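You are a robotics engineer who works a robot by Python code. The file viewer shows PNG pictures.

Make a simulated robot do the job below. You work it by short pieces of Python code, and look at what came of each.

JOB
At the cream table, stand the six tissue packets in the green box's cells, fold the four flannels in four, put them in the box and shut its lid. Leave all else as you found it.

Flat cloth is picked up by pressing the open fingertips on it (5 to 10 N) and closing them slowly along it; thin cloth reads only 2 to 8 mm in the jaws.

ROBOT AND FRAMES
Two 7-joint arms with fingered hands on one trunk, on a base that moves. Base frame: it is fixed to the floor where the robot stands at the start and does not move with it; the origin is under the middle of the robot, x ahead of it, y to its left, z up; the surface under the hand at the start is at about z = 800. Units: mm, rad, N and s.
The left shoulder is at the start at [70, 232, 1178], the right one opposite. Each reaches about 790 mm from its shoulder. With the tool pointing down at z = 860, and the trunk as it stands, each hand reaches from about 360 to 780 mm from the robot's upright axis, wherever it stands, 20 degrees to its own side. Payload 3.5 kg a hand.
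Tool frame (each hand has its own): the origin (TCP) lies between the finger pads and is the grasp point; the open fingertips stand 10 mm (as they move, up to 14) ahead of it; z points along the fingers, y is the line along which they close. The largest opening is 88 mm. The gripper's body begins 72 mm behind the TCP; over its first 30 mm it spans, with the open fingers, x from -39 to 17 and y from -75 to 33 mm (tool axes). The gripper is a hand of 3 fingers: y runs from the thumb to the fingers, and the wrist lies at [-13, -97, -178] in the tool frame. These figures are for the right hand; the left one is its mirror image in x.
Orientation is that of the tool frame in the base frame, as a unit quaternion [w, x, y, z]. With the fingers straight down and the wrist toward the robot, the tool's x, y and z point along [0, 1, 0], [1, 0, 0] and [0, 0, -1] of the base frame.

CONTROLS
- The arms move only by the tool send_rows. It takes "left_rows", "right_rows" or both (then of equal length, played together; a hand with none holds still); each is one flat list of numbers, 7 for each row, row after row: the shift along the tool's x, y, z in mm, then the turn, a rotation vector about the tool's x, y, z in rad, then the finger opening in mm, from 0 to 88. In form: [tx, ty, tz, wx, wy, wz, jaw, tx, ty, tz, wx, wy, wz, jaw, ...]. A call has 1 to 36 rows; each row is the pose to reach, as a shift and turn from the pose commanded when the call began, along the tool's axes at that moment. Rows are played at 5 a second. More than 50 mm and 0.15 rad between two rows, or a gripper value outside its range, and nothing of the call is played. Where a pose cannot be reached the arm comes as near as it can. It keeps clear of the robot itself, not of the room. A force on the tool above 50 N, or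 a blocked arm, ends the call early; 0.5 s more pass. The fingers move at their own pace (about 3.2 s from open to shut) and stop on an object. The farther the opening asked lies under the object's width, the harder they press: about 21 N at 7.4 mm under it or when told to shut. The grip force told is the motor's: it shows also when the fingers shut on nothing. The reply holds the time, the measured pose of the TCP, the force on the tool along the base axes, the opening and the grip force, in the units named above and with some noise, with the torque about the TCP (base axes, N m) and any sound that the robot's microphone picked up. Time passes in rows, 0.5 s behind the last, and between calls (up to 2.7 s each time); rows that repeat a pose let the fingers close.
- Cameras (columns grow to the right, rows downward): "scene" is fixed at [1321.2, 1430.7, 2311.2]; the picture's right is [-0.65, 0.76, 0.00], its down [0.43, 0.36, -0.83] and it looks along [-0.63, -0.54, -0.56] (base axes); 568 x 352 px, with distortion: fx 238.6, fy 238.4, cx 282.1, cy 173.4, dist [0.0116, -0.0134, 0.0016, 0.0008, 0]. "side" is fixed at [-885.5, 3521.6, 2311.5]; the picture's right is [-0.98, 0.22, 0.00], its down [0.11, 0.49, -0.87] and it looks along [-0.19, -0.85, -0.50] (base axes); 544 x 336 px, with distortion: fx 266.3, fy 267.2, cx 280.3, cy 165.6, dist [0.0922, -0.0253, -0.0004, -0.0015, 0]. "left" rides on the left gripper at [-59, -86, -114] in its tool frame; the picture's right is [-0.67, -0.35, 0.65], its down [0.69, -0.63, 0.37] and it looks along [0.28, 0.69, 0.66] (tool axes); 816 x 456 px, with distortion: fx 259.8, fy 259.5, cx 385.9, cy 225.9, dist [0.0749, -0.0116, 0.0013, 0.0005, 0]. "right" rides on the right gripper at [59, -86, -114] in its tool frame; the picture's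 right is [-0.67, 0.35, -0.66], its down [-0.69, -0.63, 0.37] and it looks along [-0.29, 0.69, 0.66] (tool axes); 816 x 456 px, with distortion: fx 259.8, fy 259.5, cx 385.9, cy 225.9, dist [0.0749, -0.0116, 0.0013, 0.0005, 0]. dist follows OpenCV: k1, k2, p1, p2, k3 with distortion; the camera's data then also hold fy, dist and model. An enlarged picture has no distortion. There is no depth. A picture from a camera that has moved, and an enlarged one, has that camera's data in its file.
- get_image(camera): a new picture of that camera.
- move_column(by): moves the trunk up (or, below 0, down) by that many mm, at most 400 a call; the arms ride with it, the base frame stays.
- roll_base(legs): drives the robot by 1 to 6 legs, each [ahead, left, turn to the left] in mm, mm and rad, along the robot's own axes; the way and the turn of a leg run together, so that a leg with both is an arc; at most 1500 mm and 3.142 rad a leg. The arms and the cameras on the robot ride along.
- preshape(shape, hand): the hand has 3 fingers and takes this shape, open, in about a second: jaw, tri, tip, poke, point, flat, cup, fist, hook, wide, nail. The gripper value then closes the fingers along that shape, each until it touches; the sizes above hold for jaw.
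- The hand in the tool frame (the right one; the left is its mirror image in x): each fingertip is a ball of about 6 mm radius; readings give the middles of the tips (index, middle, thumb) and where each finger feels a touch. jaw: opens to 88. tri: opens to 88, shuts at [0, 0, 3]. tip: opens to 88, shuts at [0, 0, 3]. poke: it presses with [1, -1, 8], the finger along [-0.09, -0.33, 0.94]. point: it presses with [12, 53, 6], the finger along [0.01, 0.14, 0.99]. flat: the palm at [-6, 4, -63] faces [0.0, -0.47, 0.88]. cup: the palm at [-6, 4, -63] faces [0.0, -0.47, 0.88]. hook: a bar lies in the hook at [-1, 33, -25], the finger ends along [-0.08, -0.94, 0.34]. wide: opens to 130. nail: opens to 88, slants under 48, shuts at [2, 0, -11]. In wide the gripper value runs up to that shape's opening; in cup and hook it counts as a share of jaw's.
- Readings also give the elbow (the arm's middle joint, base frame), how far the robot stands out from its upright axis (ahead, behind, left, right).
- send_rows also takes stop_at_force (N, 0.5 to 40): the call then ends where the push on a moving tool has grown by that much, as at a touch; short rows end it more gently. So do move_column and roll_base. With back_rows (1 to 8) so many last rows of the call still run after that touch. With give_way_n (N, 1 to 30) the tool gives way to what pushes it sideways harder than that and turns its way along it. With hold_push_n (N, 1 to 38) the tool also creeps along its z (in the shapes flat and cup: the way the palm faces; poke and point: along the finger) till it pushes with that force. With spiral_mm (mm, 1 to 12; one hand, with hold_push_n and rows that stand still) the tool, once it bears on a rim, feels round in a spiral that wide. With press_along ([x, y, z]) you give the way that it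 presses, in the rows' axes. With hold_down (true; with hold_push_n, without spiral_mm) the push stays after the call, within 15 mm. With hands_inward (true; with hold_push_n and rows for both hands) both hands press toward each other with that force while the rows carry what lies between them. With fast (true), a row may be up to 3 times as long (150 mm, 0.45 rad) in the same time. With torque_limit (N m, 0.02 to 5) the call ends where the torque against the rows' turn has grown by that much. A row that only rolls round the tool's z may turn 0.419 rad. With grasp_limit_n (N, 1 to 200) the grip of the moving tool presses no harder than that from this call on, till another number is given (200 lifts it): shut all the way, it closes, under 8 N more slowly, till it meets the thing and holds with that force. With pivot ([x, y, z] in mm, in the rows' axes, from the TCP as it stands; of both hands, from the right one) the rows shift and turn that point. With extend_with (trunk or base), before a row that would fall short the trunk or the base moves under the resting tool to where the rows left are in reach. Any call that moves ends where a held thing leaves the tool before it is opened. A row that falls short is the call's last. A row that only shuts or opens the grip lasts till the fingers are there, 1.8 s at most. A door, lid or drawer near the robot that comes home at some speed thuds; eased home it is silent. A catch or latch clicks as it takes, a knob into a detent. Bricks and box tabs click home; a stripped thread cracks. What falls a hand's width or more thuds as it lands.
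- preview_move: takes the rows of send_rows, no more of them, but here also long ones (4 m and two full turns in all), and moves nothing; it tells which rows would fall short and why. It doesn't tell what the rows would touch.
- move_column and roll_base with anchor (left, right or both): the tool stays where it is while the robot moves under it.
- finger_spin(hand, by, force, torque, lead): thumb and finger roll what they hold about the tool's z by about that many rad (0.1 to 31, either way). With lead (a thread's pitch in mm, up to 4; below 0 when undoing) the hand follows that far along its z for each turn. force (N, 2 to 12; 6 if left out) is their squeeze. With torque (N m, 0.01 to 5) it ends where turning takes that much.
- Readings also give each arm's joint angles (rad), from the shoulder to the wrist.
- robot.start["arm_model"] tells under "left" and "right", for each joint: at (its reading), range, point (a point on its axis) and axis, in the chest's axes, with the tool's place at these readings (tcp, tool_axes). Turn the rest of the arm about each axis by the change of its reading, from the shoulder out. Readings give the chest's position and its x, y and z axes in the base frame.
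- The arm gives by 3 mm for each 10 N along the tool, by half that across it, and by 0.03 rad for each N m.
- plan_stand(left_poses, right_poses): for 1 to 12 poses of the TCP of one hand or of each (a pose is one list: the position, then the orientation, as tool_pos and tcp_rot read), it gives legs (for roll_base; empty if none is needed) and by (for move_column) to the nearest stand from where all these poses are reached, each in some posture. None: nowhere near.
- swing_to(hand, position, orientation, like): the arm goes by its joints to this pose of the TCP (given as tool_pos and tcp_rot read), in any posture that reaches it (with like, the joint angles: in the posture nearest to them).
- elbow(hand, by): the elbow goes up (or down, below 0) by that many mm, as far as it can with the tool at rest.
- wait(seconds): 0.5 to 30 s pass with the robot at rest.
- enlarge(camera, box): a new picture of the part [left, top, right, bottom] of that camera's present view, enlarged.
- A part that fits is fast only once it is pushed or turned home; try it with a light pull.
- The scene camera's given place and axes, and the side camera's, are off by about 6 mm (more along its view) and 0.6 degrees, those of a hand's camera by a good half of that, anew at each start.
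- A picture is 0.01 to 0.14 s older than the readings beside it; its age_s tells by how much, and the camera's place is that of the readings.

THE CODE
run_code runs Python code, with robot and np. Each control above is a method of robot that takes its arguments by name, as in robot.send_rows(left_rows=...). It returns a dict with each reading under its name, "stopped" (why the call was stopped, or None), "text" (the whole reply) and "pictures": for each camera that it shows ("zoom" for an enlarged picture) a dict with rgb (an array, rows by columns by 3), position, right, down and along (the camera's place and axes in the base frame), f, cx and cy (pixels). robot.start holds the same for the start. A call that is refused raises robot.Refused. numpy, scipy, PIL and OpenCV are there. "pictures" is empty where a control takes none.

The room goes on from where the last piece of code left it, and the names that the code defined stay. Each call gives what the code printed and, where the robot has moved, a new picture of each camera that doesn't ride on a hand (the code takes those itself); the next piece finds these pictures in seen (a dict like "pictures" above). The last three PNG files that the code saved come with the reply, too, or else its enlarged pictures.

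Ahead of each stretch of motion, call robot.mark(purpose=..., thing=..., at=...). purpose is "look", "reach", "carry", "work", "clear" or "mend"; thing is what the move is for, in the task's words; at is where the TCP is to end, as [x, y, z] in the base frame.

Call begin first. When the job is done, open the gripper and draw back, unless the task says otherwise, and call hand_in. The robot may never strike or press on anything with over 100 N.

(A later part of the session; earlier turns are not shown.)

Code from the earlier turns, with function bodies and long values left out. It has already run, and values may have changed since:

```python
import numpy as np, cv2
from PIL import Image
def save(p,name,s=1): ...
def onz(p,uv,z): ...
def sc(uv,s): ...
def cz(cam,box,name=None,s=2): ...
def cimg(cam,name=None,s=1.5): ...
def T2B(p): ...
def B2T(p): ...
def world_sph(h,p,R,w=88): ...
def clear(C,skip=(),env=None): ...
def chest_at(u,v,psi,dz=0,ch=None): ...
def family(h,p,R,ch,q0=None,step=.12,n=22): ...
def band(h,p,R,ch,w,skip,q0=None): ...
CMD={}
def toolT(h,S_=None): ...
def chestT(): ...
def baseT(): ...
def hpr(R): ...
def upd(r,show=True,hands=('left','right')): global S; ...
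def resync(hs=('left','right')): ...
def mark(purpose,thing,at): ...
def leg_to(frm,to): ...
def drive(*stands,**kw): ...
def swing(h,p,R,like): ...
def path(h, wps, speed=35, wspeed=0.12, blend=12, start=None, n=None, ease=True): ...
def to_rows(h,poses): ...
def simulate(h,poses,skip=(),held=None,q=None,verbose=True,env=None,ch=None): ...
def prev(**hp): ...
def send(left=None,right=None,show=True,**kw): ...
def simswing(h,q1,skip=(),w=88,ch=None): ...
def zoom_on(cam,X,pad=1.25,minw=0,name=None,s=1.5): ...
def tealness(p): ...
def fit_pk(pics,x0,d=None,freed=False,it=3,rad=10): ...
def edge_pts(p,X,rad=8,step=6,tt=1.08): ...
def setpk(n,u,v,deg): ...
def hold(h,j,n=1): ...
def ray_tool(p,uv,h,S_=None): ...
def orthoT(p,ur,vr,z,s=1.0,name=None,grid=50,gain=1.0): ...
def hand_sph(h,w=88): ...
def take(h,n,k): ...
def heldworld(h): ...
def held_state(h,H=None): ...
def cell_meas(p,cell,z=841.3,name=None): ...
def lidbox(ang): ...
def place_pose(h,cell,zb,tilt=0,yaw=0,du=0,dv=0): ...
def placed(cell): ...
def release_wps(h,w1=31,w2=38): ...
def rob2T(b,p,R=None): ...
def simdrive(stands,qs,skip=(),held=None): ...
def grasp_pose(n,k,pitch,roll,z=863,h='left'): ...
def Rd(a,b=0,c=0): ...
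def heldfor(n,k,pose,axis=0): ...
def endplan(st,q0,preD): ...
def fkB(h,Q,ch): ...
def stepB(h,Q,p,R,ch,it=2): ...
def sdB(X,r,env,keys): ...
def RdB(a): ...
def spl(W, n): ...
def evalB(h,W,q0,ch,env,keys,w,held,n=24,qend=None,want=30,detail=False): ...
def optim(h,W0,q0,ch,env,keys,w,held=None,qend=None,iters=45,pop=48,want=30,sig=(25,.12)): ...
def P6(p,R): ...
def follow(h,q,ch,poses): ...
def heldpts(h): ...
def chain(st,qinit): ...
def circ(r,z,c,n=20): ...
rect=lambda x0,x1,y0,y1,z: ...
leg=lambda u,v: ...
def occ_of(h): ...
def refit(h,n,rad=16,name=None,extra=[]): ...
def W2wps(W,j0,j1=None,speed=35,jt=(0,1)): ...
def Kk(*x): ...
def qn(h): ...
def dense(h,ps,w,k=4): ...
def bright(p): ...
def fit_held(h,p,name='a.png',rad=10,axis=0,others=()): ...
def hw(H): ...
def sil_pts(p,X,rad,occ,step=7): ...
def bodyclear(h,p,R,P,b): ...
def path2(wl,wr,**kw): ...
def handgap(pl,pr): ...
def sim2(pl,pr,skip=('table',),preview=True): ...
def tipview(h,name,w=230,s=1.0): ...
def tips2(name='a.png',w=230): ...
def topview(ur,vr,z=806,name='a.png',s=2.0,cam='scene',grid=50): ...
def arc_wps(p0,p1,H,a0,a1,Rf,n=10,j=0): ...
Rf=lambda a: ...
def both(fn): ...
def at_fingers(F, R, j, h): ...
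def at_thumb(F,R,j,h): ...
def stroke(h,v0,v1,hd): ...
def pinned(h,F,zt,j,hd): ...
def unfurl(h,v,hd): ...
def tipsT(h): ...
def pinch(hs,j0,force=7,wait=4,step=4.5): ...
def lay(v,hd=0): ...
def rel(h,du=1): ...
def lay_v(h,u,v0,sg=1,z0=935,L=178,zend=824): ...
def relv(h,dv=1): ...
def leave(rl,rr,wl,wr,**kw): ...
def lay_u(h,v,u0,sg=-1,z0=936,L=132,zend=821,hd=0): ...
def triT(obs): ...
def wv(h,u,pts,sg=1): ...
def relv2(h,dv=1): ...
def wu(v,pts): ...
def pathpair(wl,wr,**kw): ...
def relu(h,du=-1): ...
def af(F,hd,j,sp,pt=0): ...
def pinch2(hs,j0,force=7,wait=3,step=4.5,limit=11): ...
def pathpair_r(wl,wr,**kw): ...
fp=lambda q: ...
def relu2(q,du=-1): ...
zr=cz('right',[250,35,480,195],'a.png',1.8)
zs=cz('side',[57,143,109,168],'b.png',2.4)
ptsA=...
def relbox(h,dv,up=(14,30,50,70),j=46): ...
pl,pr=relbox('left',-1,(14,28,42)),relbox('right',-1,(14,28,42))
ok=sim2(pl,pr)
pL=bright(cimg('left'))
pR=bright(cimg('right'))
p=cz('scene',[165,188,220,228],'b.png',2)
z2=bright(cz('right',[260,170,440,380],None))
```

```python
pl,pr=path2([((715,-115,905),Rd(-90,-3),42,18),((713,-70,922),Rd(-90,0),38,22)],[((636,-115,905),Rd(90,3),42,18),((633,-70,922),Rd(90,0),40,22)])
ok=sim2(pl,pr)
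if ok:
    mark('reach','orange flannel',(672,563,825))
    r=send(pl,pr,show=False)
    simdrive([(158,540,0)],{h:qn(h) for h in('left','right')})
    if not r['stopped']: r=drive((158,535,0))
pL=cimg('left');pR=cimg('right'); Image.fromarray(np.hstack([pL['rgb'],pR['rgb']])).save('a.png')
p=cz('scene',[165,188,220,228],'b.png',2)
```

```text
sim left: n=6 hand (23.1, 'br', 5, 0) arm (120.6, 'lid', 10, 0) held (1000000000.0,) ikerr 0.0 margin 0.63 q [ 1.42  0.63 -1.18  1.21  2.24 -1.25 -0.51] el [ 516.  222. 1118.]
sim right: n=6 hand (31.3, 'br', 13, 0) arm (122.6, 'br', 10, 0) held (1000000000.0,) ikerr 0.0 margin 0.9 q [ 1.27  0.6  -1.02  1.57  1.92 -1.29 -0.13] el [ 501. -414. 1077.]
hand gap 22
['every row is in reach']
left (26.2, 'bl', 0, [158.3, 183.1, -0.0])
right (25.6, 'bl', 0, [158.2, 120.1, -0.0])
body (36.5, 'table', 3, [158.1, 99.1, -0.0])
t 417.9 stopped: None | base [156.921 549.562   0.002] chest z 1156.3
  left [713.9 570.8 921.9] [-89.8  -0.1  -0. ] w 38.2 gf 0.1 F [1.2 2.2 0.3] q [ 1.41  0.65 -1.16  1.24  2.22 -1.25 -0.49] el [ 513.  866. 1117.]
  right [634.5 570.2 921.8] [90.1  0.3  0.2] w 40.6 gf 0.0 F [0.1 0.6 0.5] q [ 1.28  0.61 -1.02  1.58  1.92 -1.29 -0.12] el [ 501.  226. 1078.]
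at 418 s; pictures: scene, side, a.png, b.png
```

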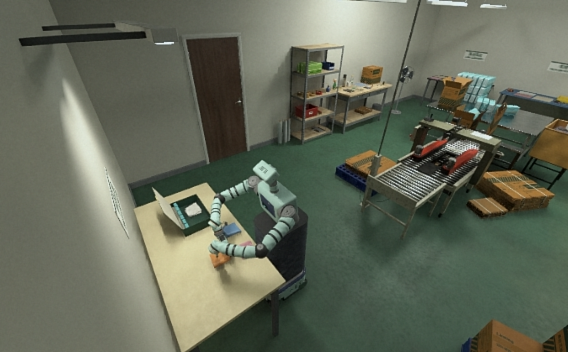

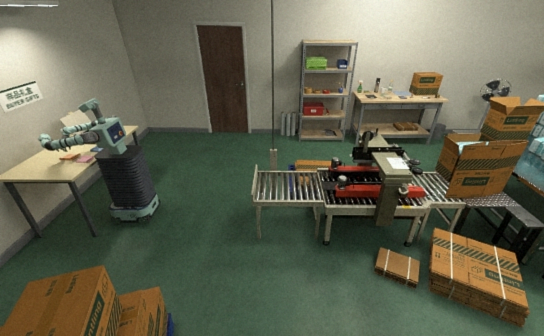

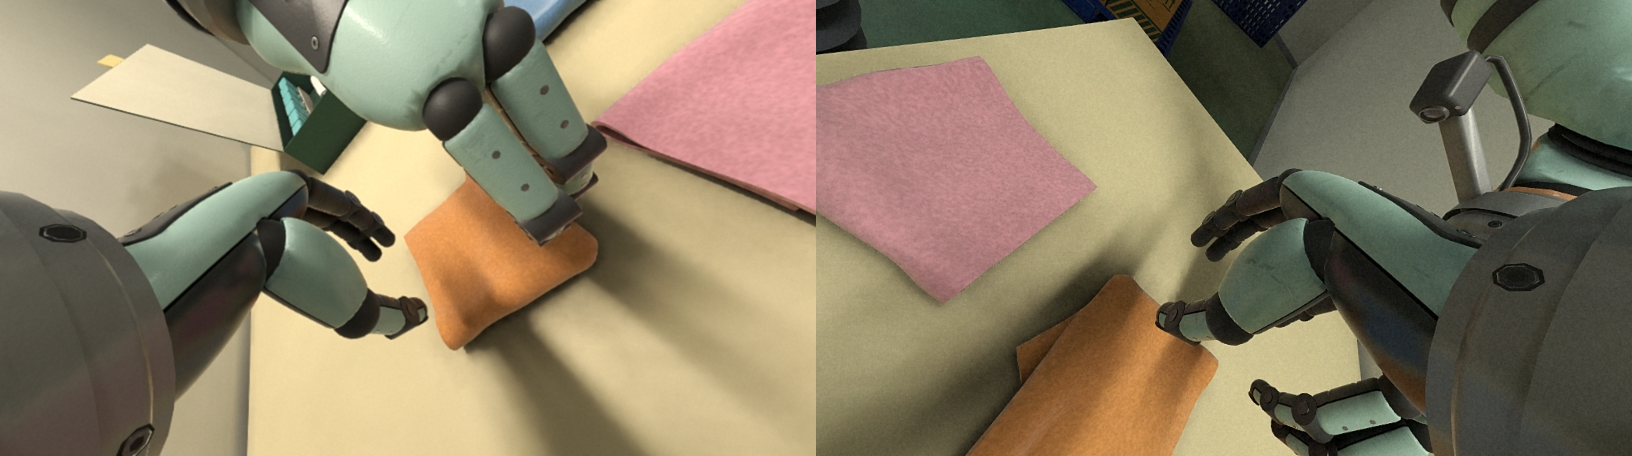

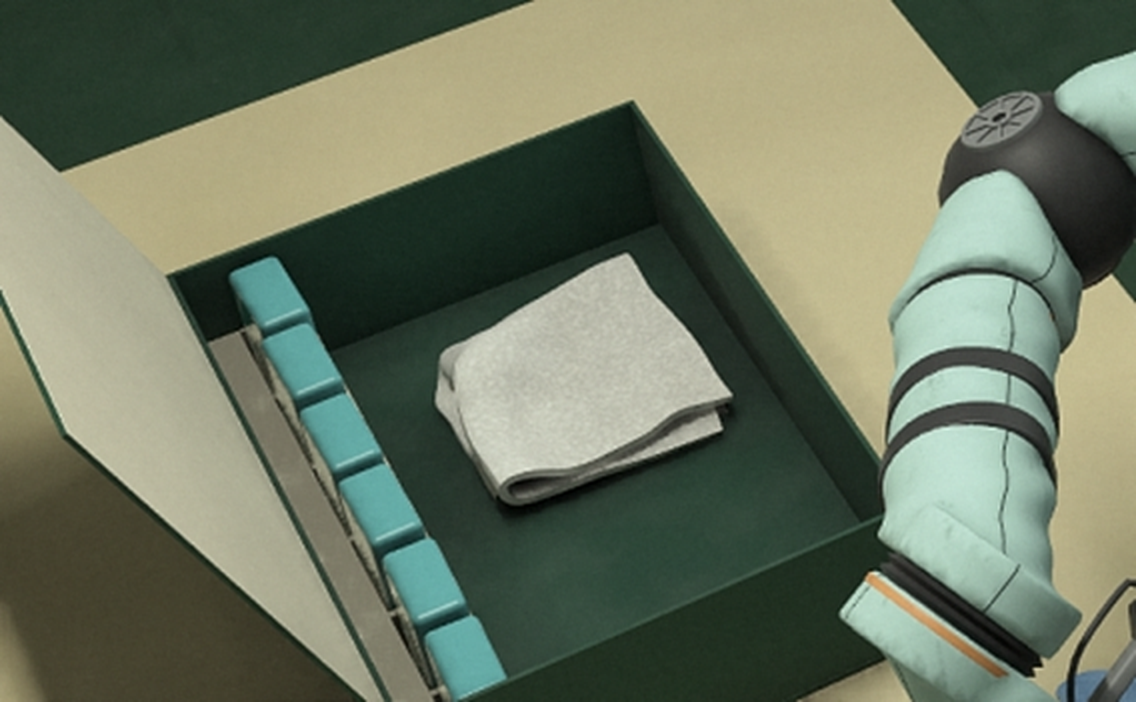

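```python
pl,pr=path2([((713,558,850),Rd(-90,0),40,26),((713,558,830),None,40,12)],[((635,558,850),Rd(90,0),42,26),((635,558,830),None,42,12)])
ok=sim2(pl,pr)
if ok:
    mark('reach','orange flannel',(674,558,822))
    r=send(pl,pr,show=False)
    if not r['stopped']: pinch2(('left','right'),41,7,wait=4,limit=200)
z1=cz('left',[320,130,620,380],'a.png',1.5)
z2=cz('right',[200,160,540,456],'b.png',1.5)
p2=zoom_on('side',T2B([[590,450,800],[760,610,870],[590,610,800],[760,450,870]]),name='c.png',s=2,pad=1.0)
```

```text
sim left: n=6 hand (328.6, 'bl', 5, 4) arm (370.8, 'wall', 10, 0) held (1000000000.0,) ikerr 0.0 margin 0.66 q [ 1.29  0.49 -1.18  1.05  2.13 -1.15 -0.67] el [ 509.  835. 1064.]
sim right: n=6 hand (257.0, 'bl', 20, 5) arm (122.8, 'bf', 5, 5) held (1000000000.0,) ikerr 0.0 margin 0.95 q [ 1.11  0.55 -1.05  1.47  1.79 -1.19 -0.31] el [ 482.  227. 1025.]
hand gap 22
['every row is in reach']
t 424.9 stopped: None | base [156.921 549.562   0.002] chest z 1156.4
   left_mean force : [0.83, -0.59, 4.84]
   right_mean force : [0.56, 0.57, 5.25]
   left joints allow a turn about the tool's z of : [0.524, -1.396]
   right joints allow a turn about the tool's z of : [2.443, -1.222]
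  left [712.  558.7 821. ] [-89.8   0.1   0.1] w 10.4 gf 20.9 F [-0.8 -1.7  6.4] q [ 1.26  0.48 -1.16  1.04  2.1  -1.15 -0.67] el [ 505.  835. 1058.]
  right [634.8 559.6 822.3] [90.2  0.1 -0.2] w 10.1 gf 20.7 F [1.1 2.3 8.3] q [ 1.1   0.54 -1.05  1.46  1.78 -1.18 -0.32] el [ 479.  229. 1021.]
   off target [-1.   0.7 -9. ] [-0.002 -0.002  0.004]
   off target [-0.2  1.6 -7.7] [ 0.002 -0.004  0.004]
left tips [[707.5, 548.7, 818.3], [720.8, 547.3, 818.1], [711.6, 565.3, 819.1]]
right tips [[629.8, 568.5, 820.0], [644.6, 571.2, 820.8], [635.2, 550.6, 820.5]]
at 425 s; pictures: scene, side, a.png, b.png, c.png
```

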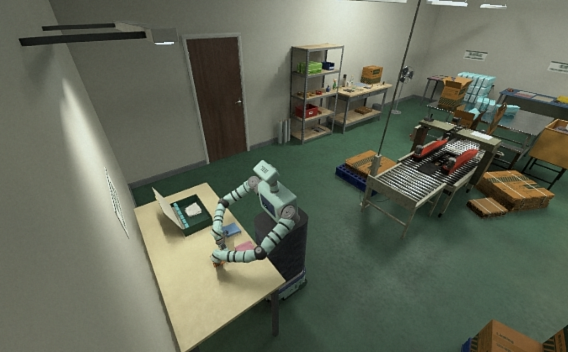

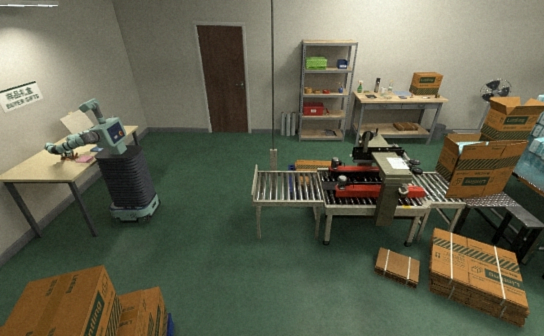

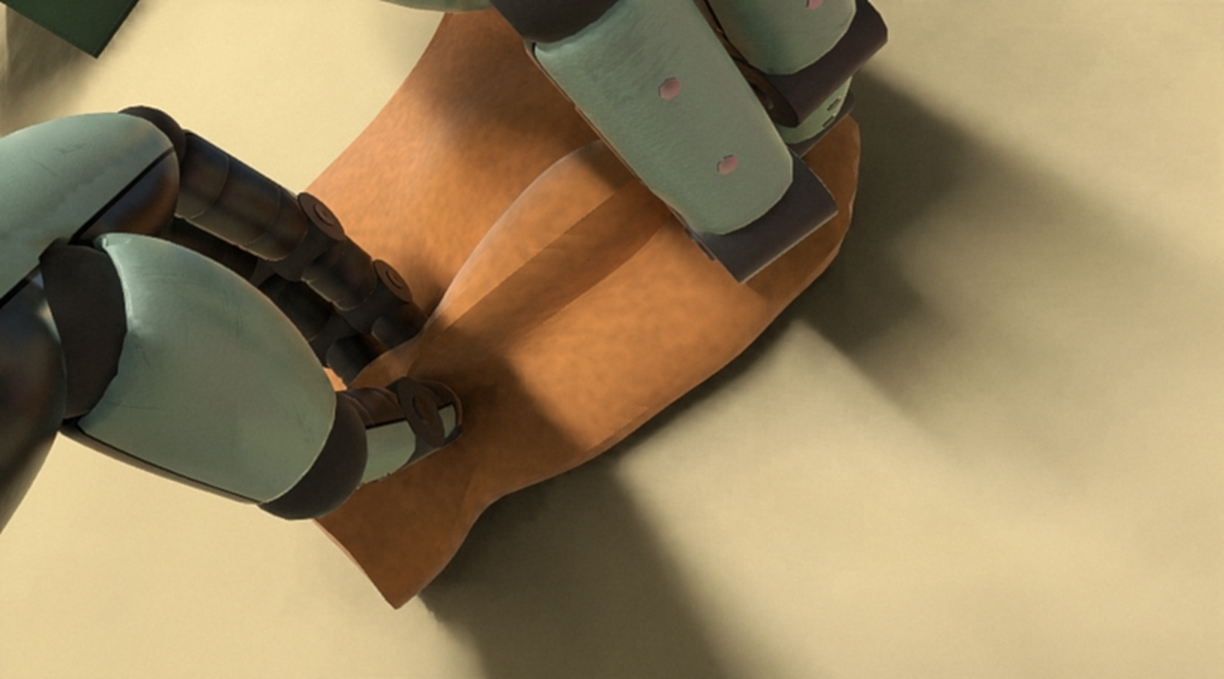

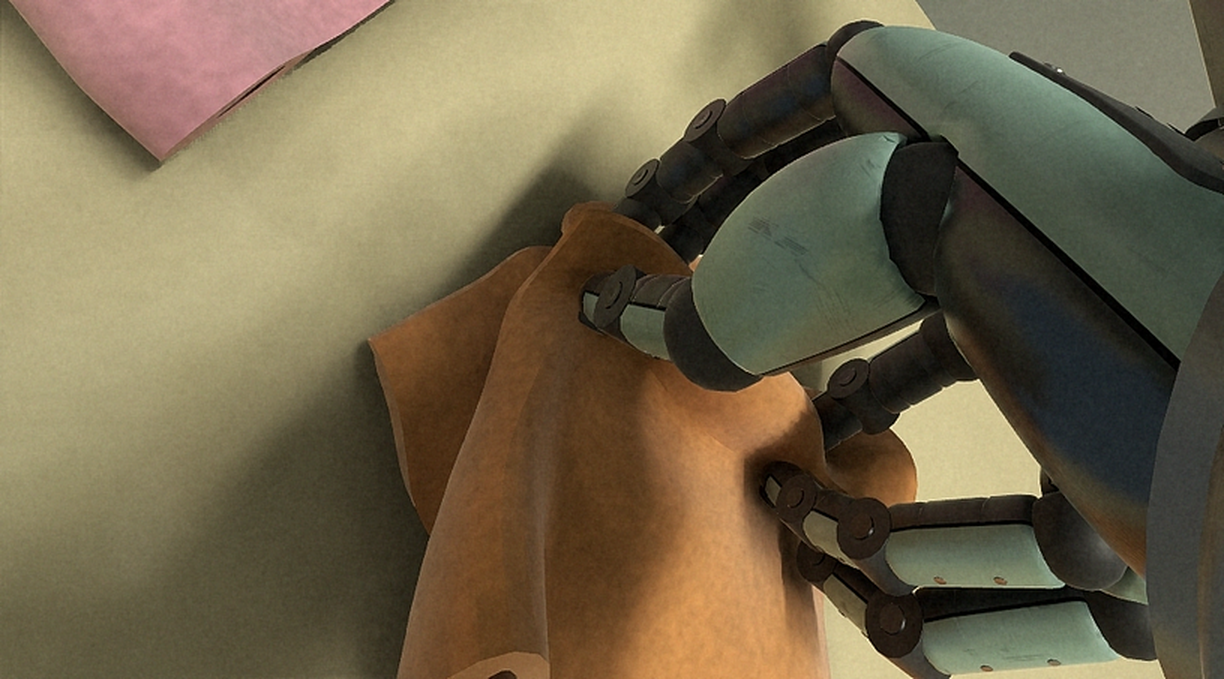

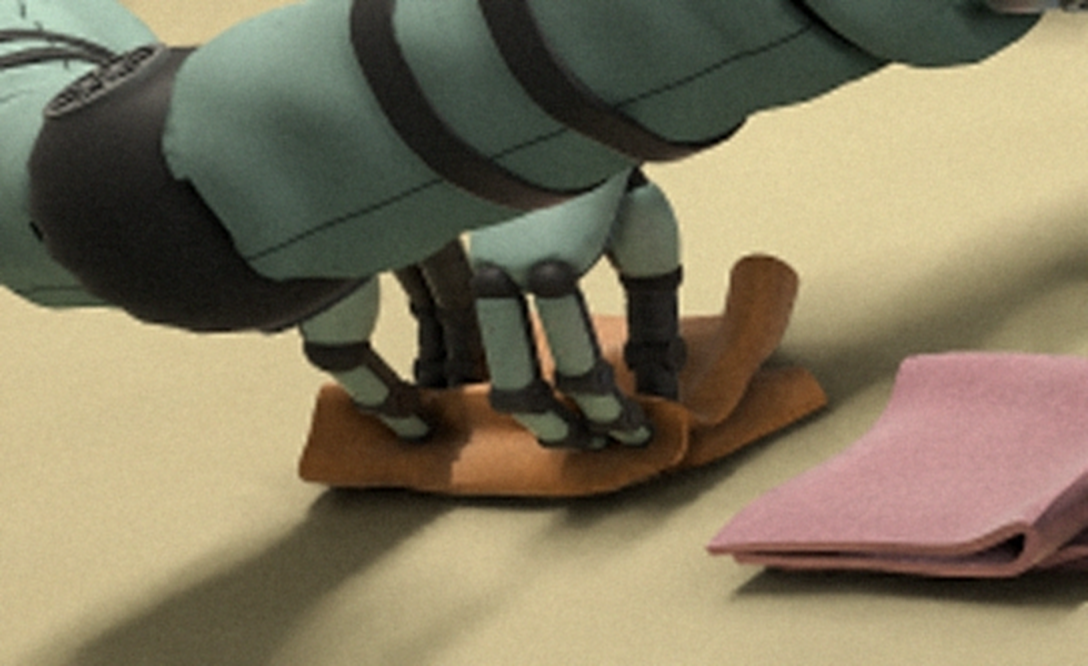

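```python
pl,pr=path2([((712,559,845),Rd(-90,0),0,10),((714,552,900),Rd(-90,0),0,18),((716,540,945),Rd(-90,0),0,20)],[((635,559,845),Rd(90,0),0,10),((637,552,900),Rd(90,0),0,18),((639,540,945),Rd(90,0),0,20)])
ok=sim2(pl,pr)
if ok:
    mark('carry','orange flannel',(677,110,830))
    send(pl,pr)
pL=cimg('left');pR=cimg('right'); Image.fromarray(np.hstack([pL['rgb'],pR['rgb']])).save('a.png')
p=cz('scene',[195,228,255,272],'b.png',2)
p2=zoom_on('side',T2B([[590,470,800],[760,610,950],[590,610,800],[760,470,950]]),name='c.png',s=2,pad=1.0)
```

```text
sim left: n=10 hand (328.3, 'bl', 5, 9) arm (367.9, 'wall', 10, 9) held (1000000000.0,) ikerr 0.0 margin 0.64 q [ 1.47  0.55 -1.14  1.15  2.22 -1.3  -0.45] el [ 522.  837. 1125.]
sim right: n=10 hand (255.7, 'bl', 20, 0) arm (123.2, 'bf', 5, 0) held (1000000000.0,) ikerr 0.0 margin 0.86 q [ 1.28  0.69 -0.99  1.61  2.   -1.34 -0.15] el [ 497.  203. 1091.]
hand gap 21
['every row is in reach']
t 427.3 stopped: None | base [156.921 549.562   0.002] chest z 1156.3
   left joints allow a turn about the tool's z of : [0.698, -1.396]
   right joints allow a turn about the tool's z of : [2.618, -1.222]
  left [716.8 539.7 944.9] [-90.2   0.1   0. ] w 8.7 gf 21.0 F [-1.5  0.4  0. ] q [ 1.46  0.56 -1.12  1.17  2.2  -1.31 -0.43] el [ 521.  839. 1123.]
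  right [639.6 539.6 945. ] [89.6 -0.5  0.2] w 9.7 gf 21.0 F [ 1.1  0.6 -1. ] q [ 1.29  0.7  -0.99  1.63  2.   -1.35 -0.12] el [ 497.  201. 1093.]
   off target [ 0.8 -0.3 -0.1] [-0.002 -0.    -0.004]
   off target [ 0.6 -0.4  0. ] [-0.008  0.003 -0.006]
at 428 s; pictures: scene, side, a.png, b.png, c.png
```

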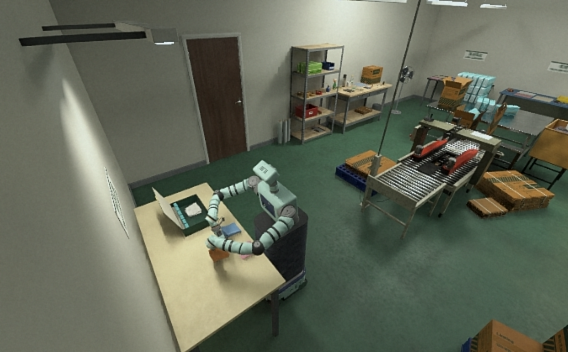

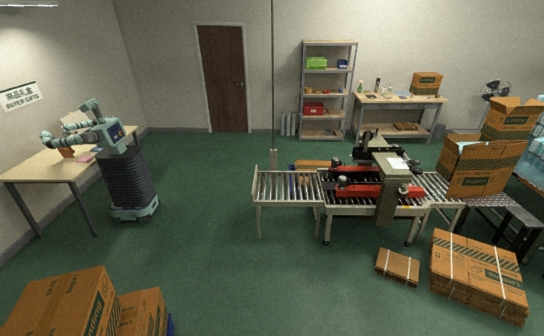

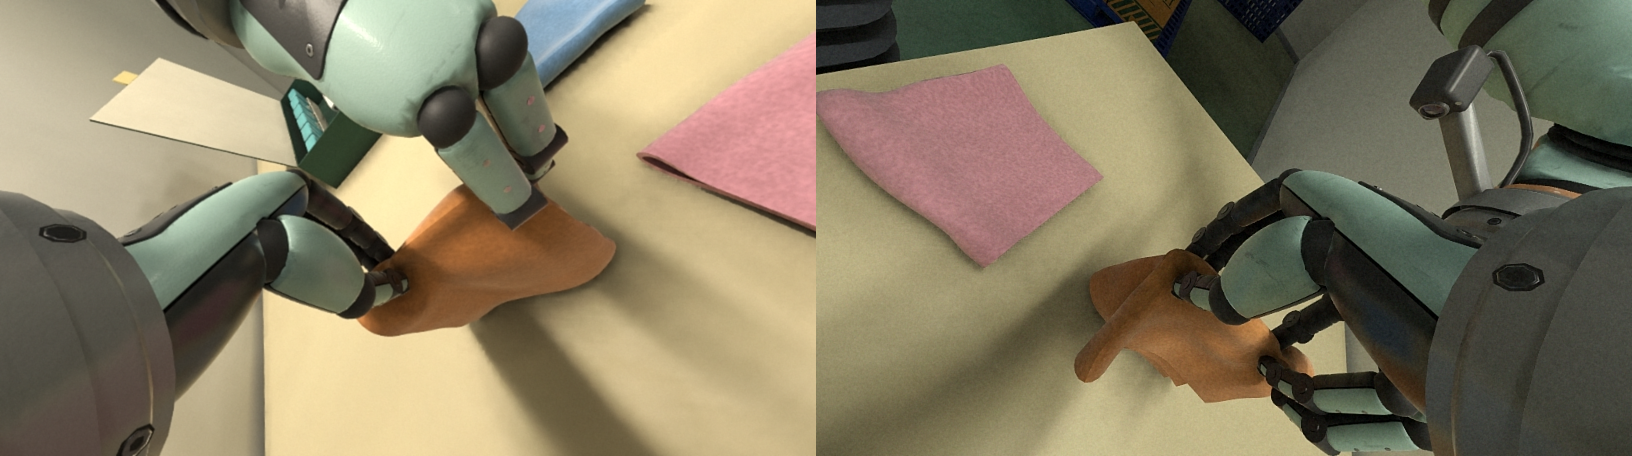

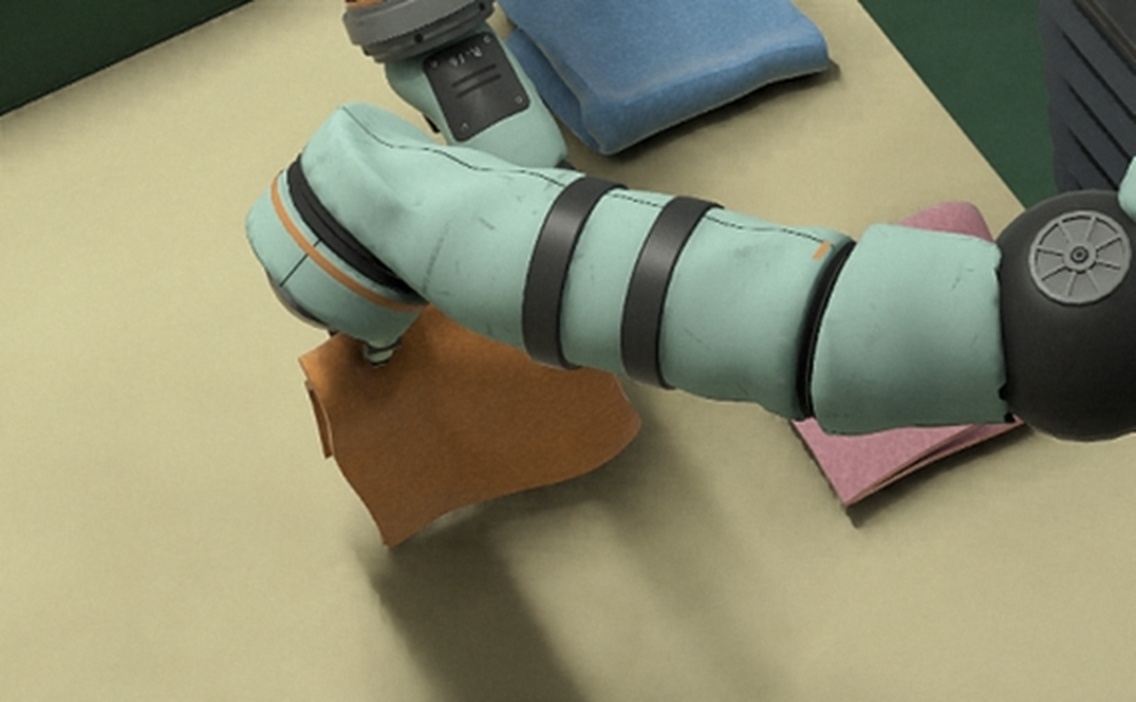

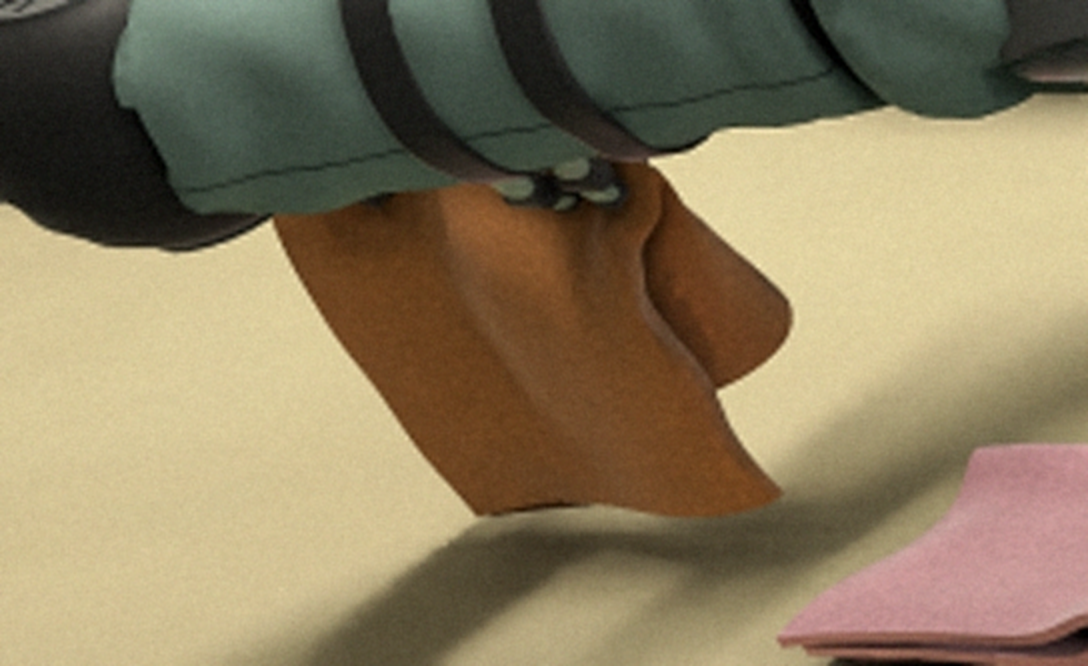

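```python
print('+v near',triT([(p,sc((640,424),2)),(pL,(615,244)),(p2,sc((780,494),2))]))
print('+v far',triT([(p,sc((390,545),2)),(p2,sc((478,515),2))]))
print('-v near',triT([(p2,sc((792,318),2)),(pR,(1076-816,372))]))
print('-v far',triT([(p,sc((326,457),2)),(pR,(1205-816,402))]))
```

```text
+v near (array([613.6, 557.8, 824.6]), array([1. , 2.5, 3.2]))
+v far (array([732.7, 542.8, 811.1]), array([2., 2.]))
-v near (array([639.4, 486.3, 860.9]), array([0.7, 0.7]))
-v far (array([745.1, 517.7, 860.5]), array([0.9, 0.9]))
at 428 s; pictures: none, as the robot has not moved
```

```python
pl,pr=path2([((716,512,1045),Rd(-90,0),0,25)],[((639,512,1045),Rd(90,0),0,25)])
ok=sim2(pl,pr)
ql=simulate('left',pl,verbose=False); qr=simulate('right',pr,verbose=False)
simdrive([(158,15,0)],{'left':ql,'right':qr})
chb=chest_at(158,15,0)
ptsB=[(-25,975,2,22),(-14,948,5,13),(20,926,6,12),(53,903,6,13),(82,874,4,13),(102,846,1,12),(112,831,-2,8)]
out={}
for h,u,q,st in(('left',712,ql,pl[-1]),('right',635,qr,pr[-1])):
    st2=(st[0]+[0,-535,0],st[1],0)
    pp=path(h,wv(h,u,ptsB,1),start=st2); e=pp[-1]
    pp+=[(e[0]+[0,-1,2],e[1],40),(e[0]+[0,-2,30],e[1],40),(e[0]+[0,-4,60],e[1],40)]
    simulate(h,pp,('table',),q=q,ch=chb); out[h]=pp
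    print([clear(world_sph(h,a_[0],a_[1],a_[2]),('table',))[:2] for a_ in pp[:-3:3]+pp[-4:]])
```

```text
sim left: n=6 hand (325.0, 'lid', 10, 5) arm (367.1, 'wall', 10, 5) held (1000000000.0,) ikerr 0.0 margin 0.53 q [ 1.65  0.53 -1.1   1.09  2.33 -1.45 -0.29] el [ 530.  812. 1179.]
sim right: n=6 hand (300.4, 'bl', 21, 0) arm (172.4, 'bl', 5, 0) held (1000000000.0,) ikerr 0.0 margin 0.62 q [ 1.44  0.82 -0.92  1.65  2.24 -1.49 -0.05] el [ 499.  182. 1151.]
hand gap 21
['every row is in reach']
left (132.1, 'lid', 1, [157.9, 68.5, 0.0])
right (146.7, 'bl', 0, [157.8, 175.4, 0.0])
body (37.0, 'table', 2, [157.9, 68.5, 0.0])
sim left: n=25 hand (18.2, 'bl', 14, 22) arm (90.4, 'bl', 10, 21) held (1000000000.0,) ikerr 0.0 margin 0.55 q [ 1.28  0.75 -1.09  1.27  2.2  -1.32 -0.57] el [ 497.  373. 1094.]
[(129.9, 'lid'), (94.5, 'p4'), (68.2, 'p3'), (54.0, 'p3'), (42.6, 'p3'), (38.3, 'p2'), (30.8, 'bl'), (21.9, 'bl'), (21.9, 'bl'), (18.2, 'bl'), (23.2, 'bl'), (31.8, 'bl')]
sim right: n=25 hand (13.4, 'bl', 5, 22) arm (79.9, 'bf', 9, 21) held (1000000000.0,) ikerr 0.0 margin 0.64 q [ 1.27  0.39 -1.05  1.4   1.79 -1.21 -0.14] el [ 510. -247. 1054.]
[(145.6, 'bf'), (89.3, 'bf'), (64.4, 'bf'), (52.3, 'bf'), (44.3, 'bf'), (42.2, 'bf'), (31.2, 'bl'), (21.2, 'bl'), (21.2, 'bl'), (13.4, 'bl'), (14.4, 'bl'), (26.3, 'bl')]
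at 430 s; pictures: scene, side
```

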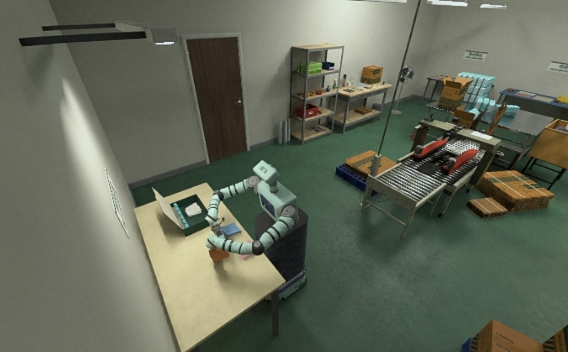

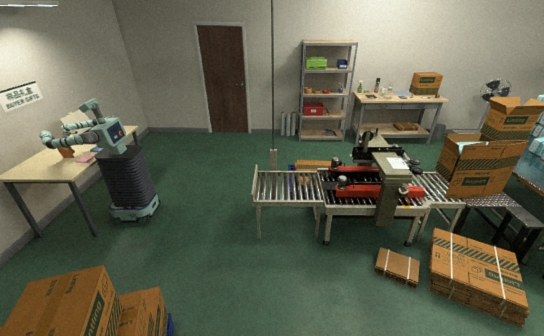

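```python
r=send(pl,pr,show=False)
if not r['stopped']:
    r=drive((158,27,0))
    for h in ('left','right'): CMD[h][2]=0
pL=bright(cimg('left'));pR=bright(cimg('right')); Image.fromarray(np.hstack([pL['rgb'],pR['rgb']])).save('a.png')
p=cz('scene',[160,180,225,232],'b.png',2)
pl,pr=path2(wv('left',712,ptsB,1),wv('right',635,ptsB,1))
ok=sim2(pl,pr)
```

```text
t 434.9 stopped: None | base [153.012  27.392  -0.005] chest z 1156.9
  left [ 714.1   -9.5 1044.7] [-90.4  -0.1  -0.1] w 8.7 gf 21.3 F [-0.3  0.3  0.2] q [ 1.66  0.54 -1.1   1.1   2.34 -1.45 -0.3 ] el [ 526.  293. 1183.]
  right [ 637.1   -9.1 1044.8] [89.5 -0.4  0.2] w 9.5 gf 21.6 F [ 2.5 -0.4 -1.1] q [ 1.45  0.82 -0.93  1.66  2.24 -1.49 -0.04] el [ 495. -337. 1155.]
sim left: n=22 hand (21.9, 'bl', 14, 21) arm (90.6, 'bl', 10, 21) held (1000000000.0,) ikerr 0.0 margin 0.54 q [ 1.21  0.65 -1.11  1.14  2.14 -1.24 -0.7 ] el [ 493.  364. 1064.]
sim right: n=22 hand (21.2, 'bl', 5, 21) arm (79.4, 'bf', 9, 21) held (1000000000.0,) ikerr 0.0 margin 0.64 q [ 1.17  0.35 -1.06  1.29  1.74 -1.14 -0.3 ] el [ 489. -230. 1022.]
hand gap 21
['every row is in reach']
at 436 s; pictures: scene, side, a.png, b.png
```

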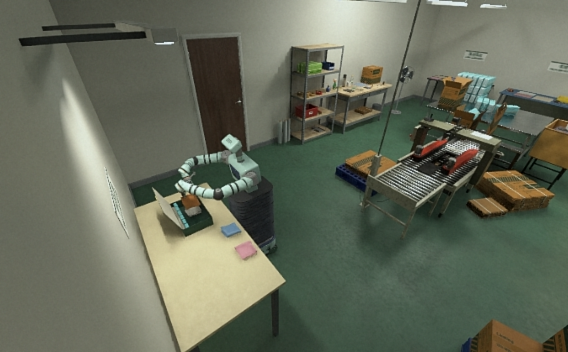

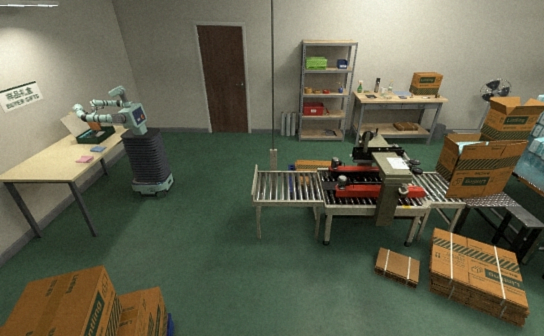

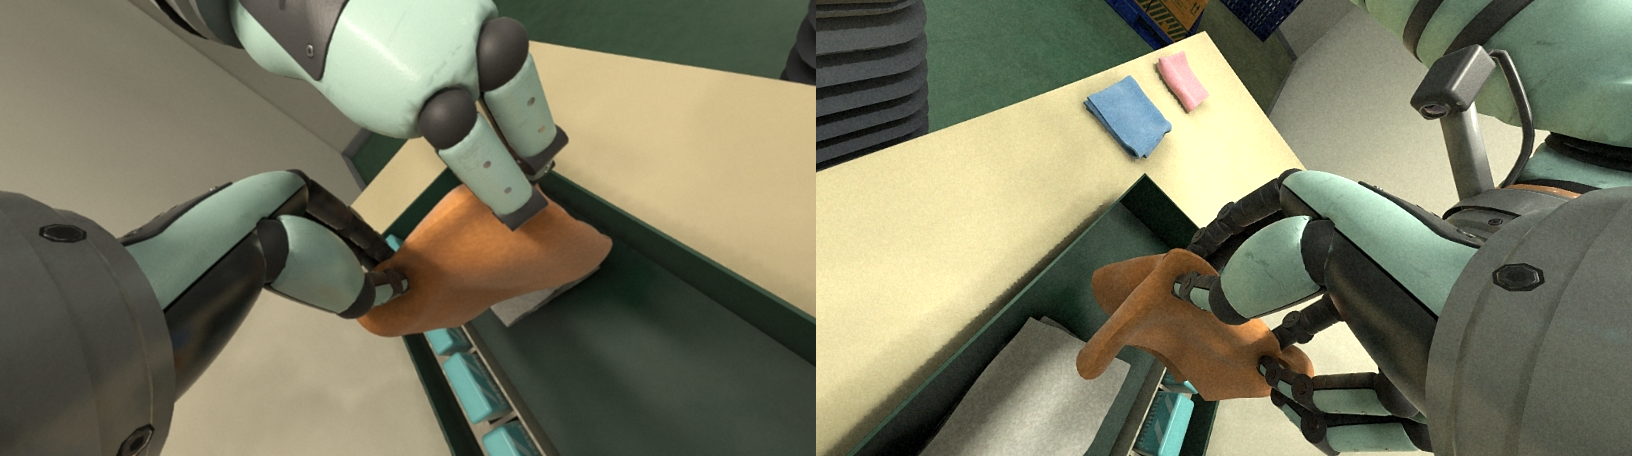

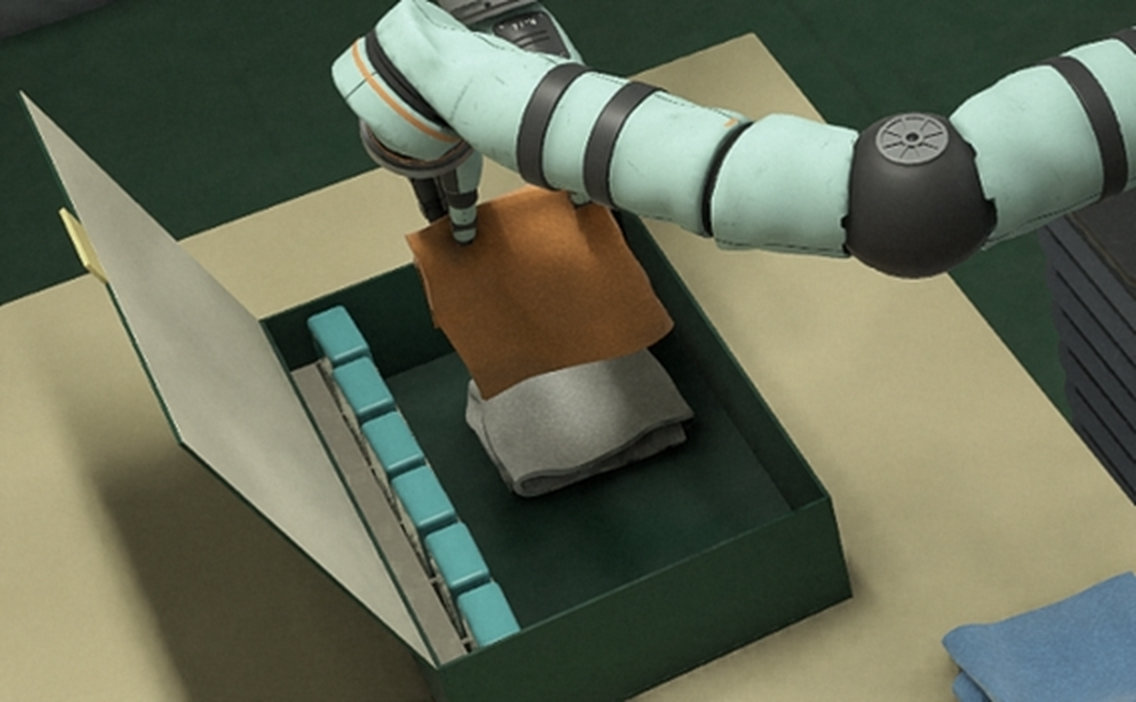

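```python
ptsB=[(-27,978,3,22),(-22,955,9,13),(-4,932,11,12),(25,915,9,12),(55,899,6,12),(82,874,3,13),(102,846,0,12),(112,831,-2,8)]
pl,pr=path2(wv('left',712,ptsB,1),wv('right',635,ptsB,1))
ok=sim2(pl,pr)
if ok:
    mark('carry','orange flannel',(673,112,831))
    send(pl,pr)
pL=bright(cimg('left'));pR=bright(cimg('right')); Image.fromarray(np.hstack([pL['rgb'],pR['rgb']])).save('a.png')
p=cz('scene',[168,192,223,235],'b.png',2)
```

```text
sim left: n=22 hand (21.9, 'bl', 14, 21) arm (90.6, 'bl', 10, 21) held (1000000000.0,) ikerr 0.0 margin 0.54 q [ 1.21  0.65 -1.11  1.14  2.14 -1.25 -0.7 ] el [ 493.  364. 1063.]
sim right: n=22 hand (21.2, 'bl', 5, 21) arm (79.3, 'bf', 9, 21) held (1000000000.0,) ikerr 0.0 margin 0.64 q [ 1.17  0.35 -1.06  1.29  1.74 -1.14 -0.3 ] el [ 489. -230. 1022.]
hand gap 21
['every row is in reach']
t 441.2 stopped: None | base [153.109  27.414  -0.005] chest z 1156.4
   left joints allow a turn about the tool's z of : [0.698, -1.396]
   right joints allow a turn about the tool's z of : [2.269, -0.873]
  left [711.6 113.3 831.7] [-90.1  -1.7   0.2] w 7.8 gf 20.8 F [ 1.4 -1.   3.1] q [ 1.2   0.65 -1.09  1.16  2.13 -1.25 -0.68] el [ 489.  368. 1062.]
  right [634.8 112.9 831.7] [90.1  1.7 -0. ] w 6.3 gf 21.2 F [ 0.2 -1.5  2.6] q [ 1.18  0.35 -1.07  1.31  1.74 -1.15 -0.28] el [ 488. -231. 1025.]
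   off target [-0.4  1.3  0.7] [-0.004 -0.003 -0.002]
   off target [-0.2  0.9  0.7] [-0.005 -0.001  0.002]
at 441 s; pictures: scene, side, a.png, b.png
```

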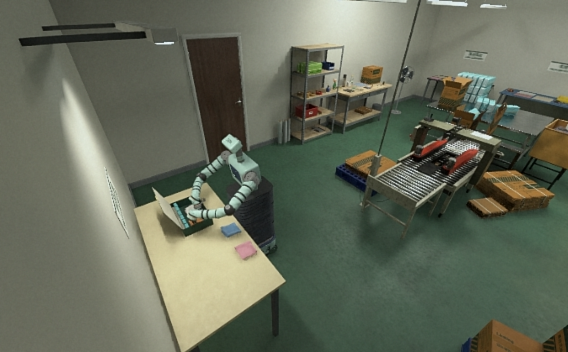

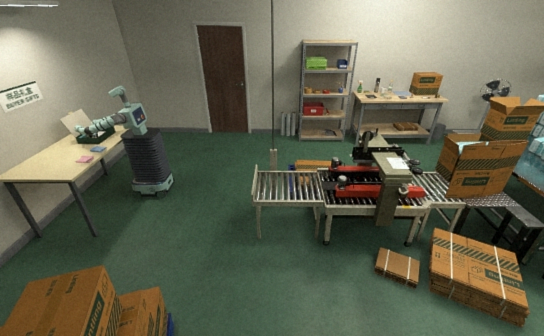

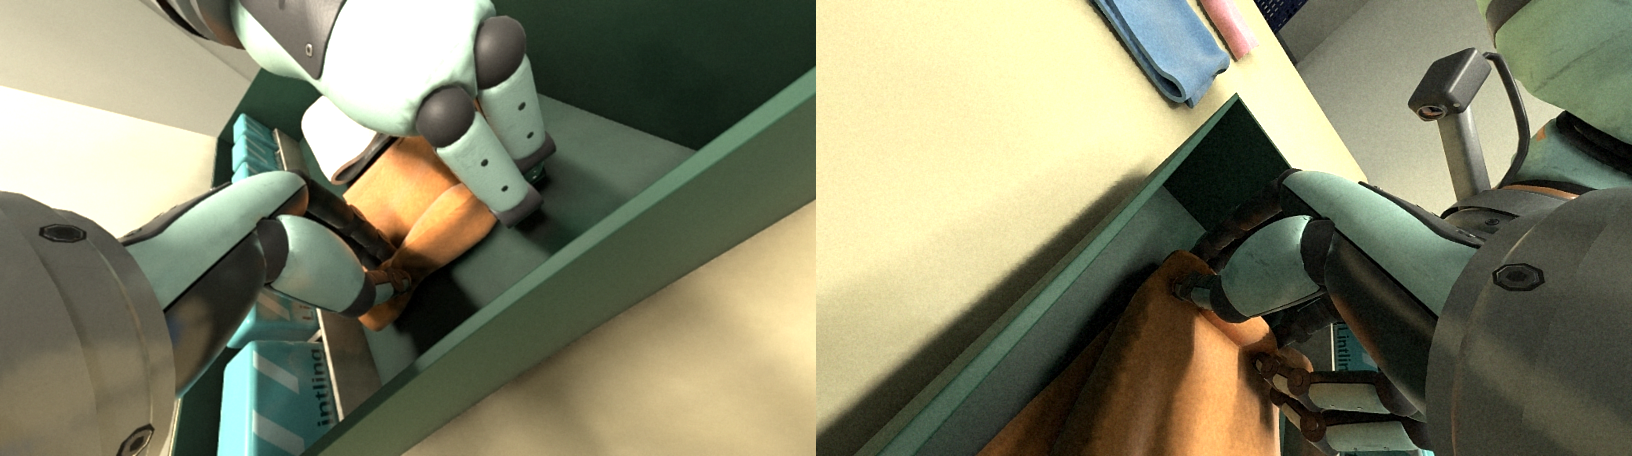

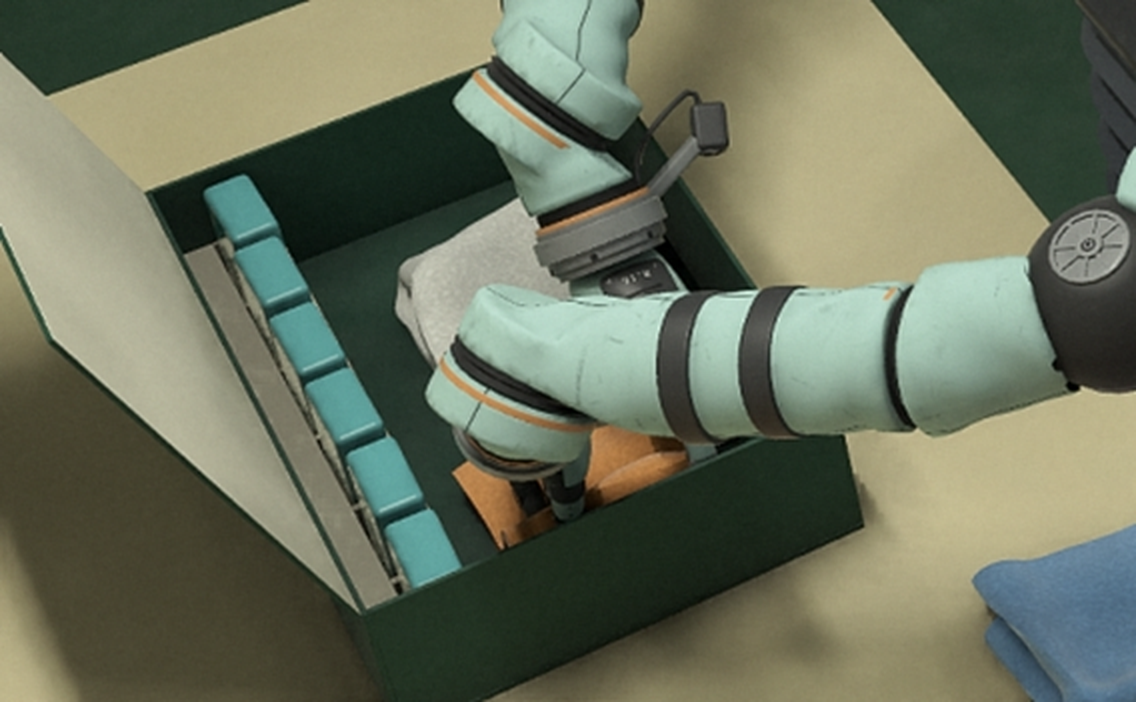

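```python
pl,pr=relbox('left',-0.5,(14,28,45),40),relbox('right',-0.5,(14,28,45),40)
ok=sim2(pl,pr)
if ok:
    mark('clear','orange flannel',(673,111,876))
    send(pl,pr)
pL=bright(cimg('left'));pR=bright(cimg('right')); Image.fromarray(np.hstack([pL['rgb'],pR['rgb']])).save('a.png')
p=cz('scene',[168,192,223,235],'b.png',2)
```

```text
sim left: n=8 hand (18.2, 'bl', 14, 2) arm (90.7, 'bl', 10, 0) held (1000000000.0,) ikerr 0.0 margin 0.69 q [ 1.27  0.69 -1.09  1.21  2.17 -1.31 -0.59] el [ 496.  374. 1085.]
sim right: n=8 hand (13.4, 'bl', 5, 3) arm (79.8, 'bf', 9, 0) held (1000000000.0,) ikerr 0.0 margin 0.75 q [ 1.24  0.4  -1.04  1.38  1.79 -1.2  -0.21] el [ 499. -238. 1046.]
hand gap 21
['every row is in reach']
t 445.2 stopped: None | base [153.109  27.414  -0.005] chest z 1156.3
   left joints allow a turn about the tool's z of : [0.873, -1.396]
   right joints allow a turn about the tool's z of : [2.269, -1.047]
  left [712.3 111.7 875.3] [-90.   -1.8   0. ] w 39.8 gf 0.0 F [ 1.5  0.3 -0.1] q [ 1.26  0.7  -1.08  1.24  2.16 -1.31 -0.58] el [ 494.  377. 1084.]
  right [634.4 112.1 876. ] [90.1  1.7 -0. ] w 39.8 gf 0.1 F [ 0.7  0.5 -0.7] q [ 1.24  0.4  -1.05  1.4   1.78 -1.21 -0.18] el [ 498. -239. 1047.]
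   off target [ 0.3  0.7 -0.7] [-0.003 -0.    -0.   ]
   off target [-0.6  1.1  0. ] [-0.005 -0.001  0.002]
at 445 s; pictures: scene, side, a.png, b.png
```

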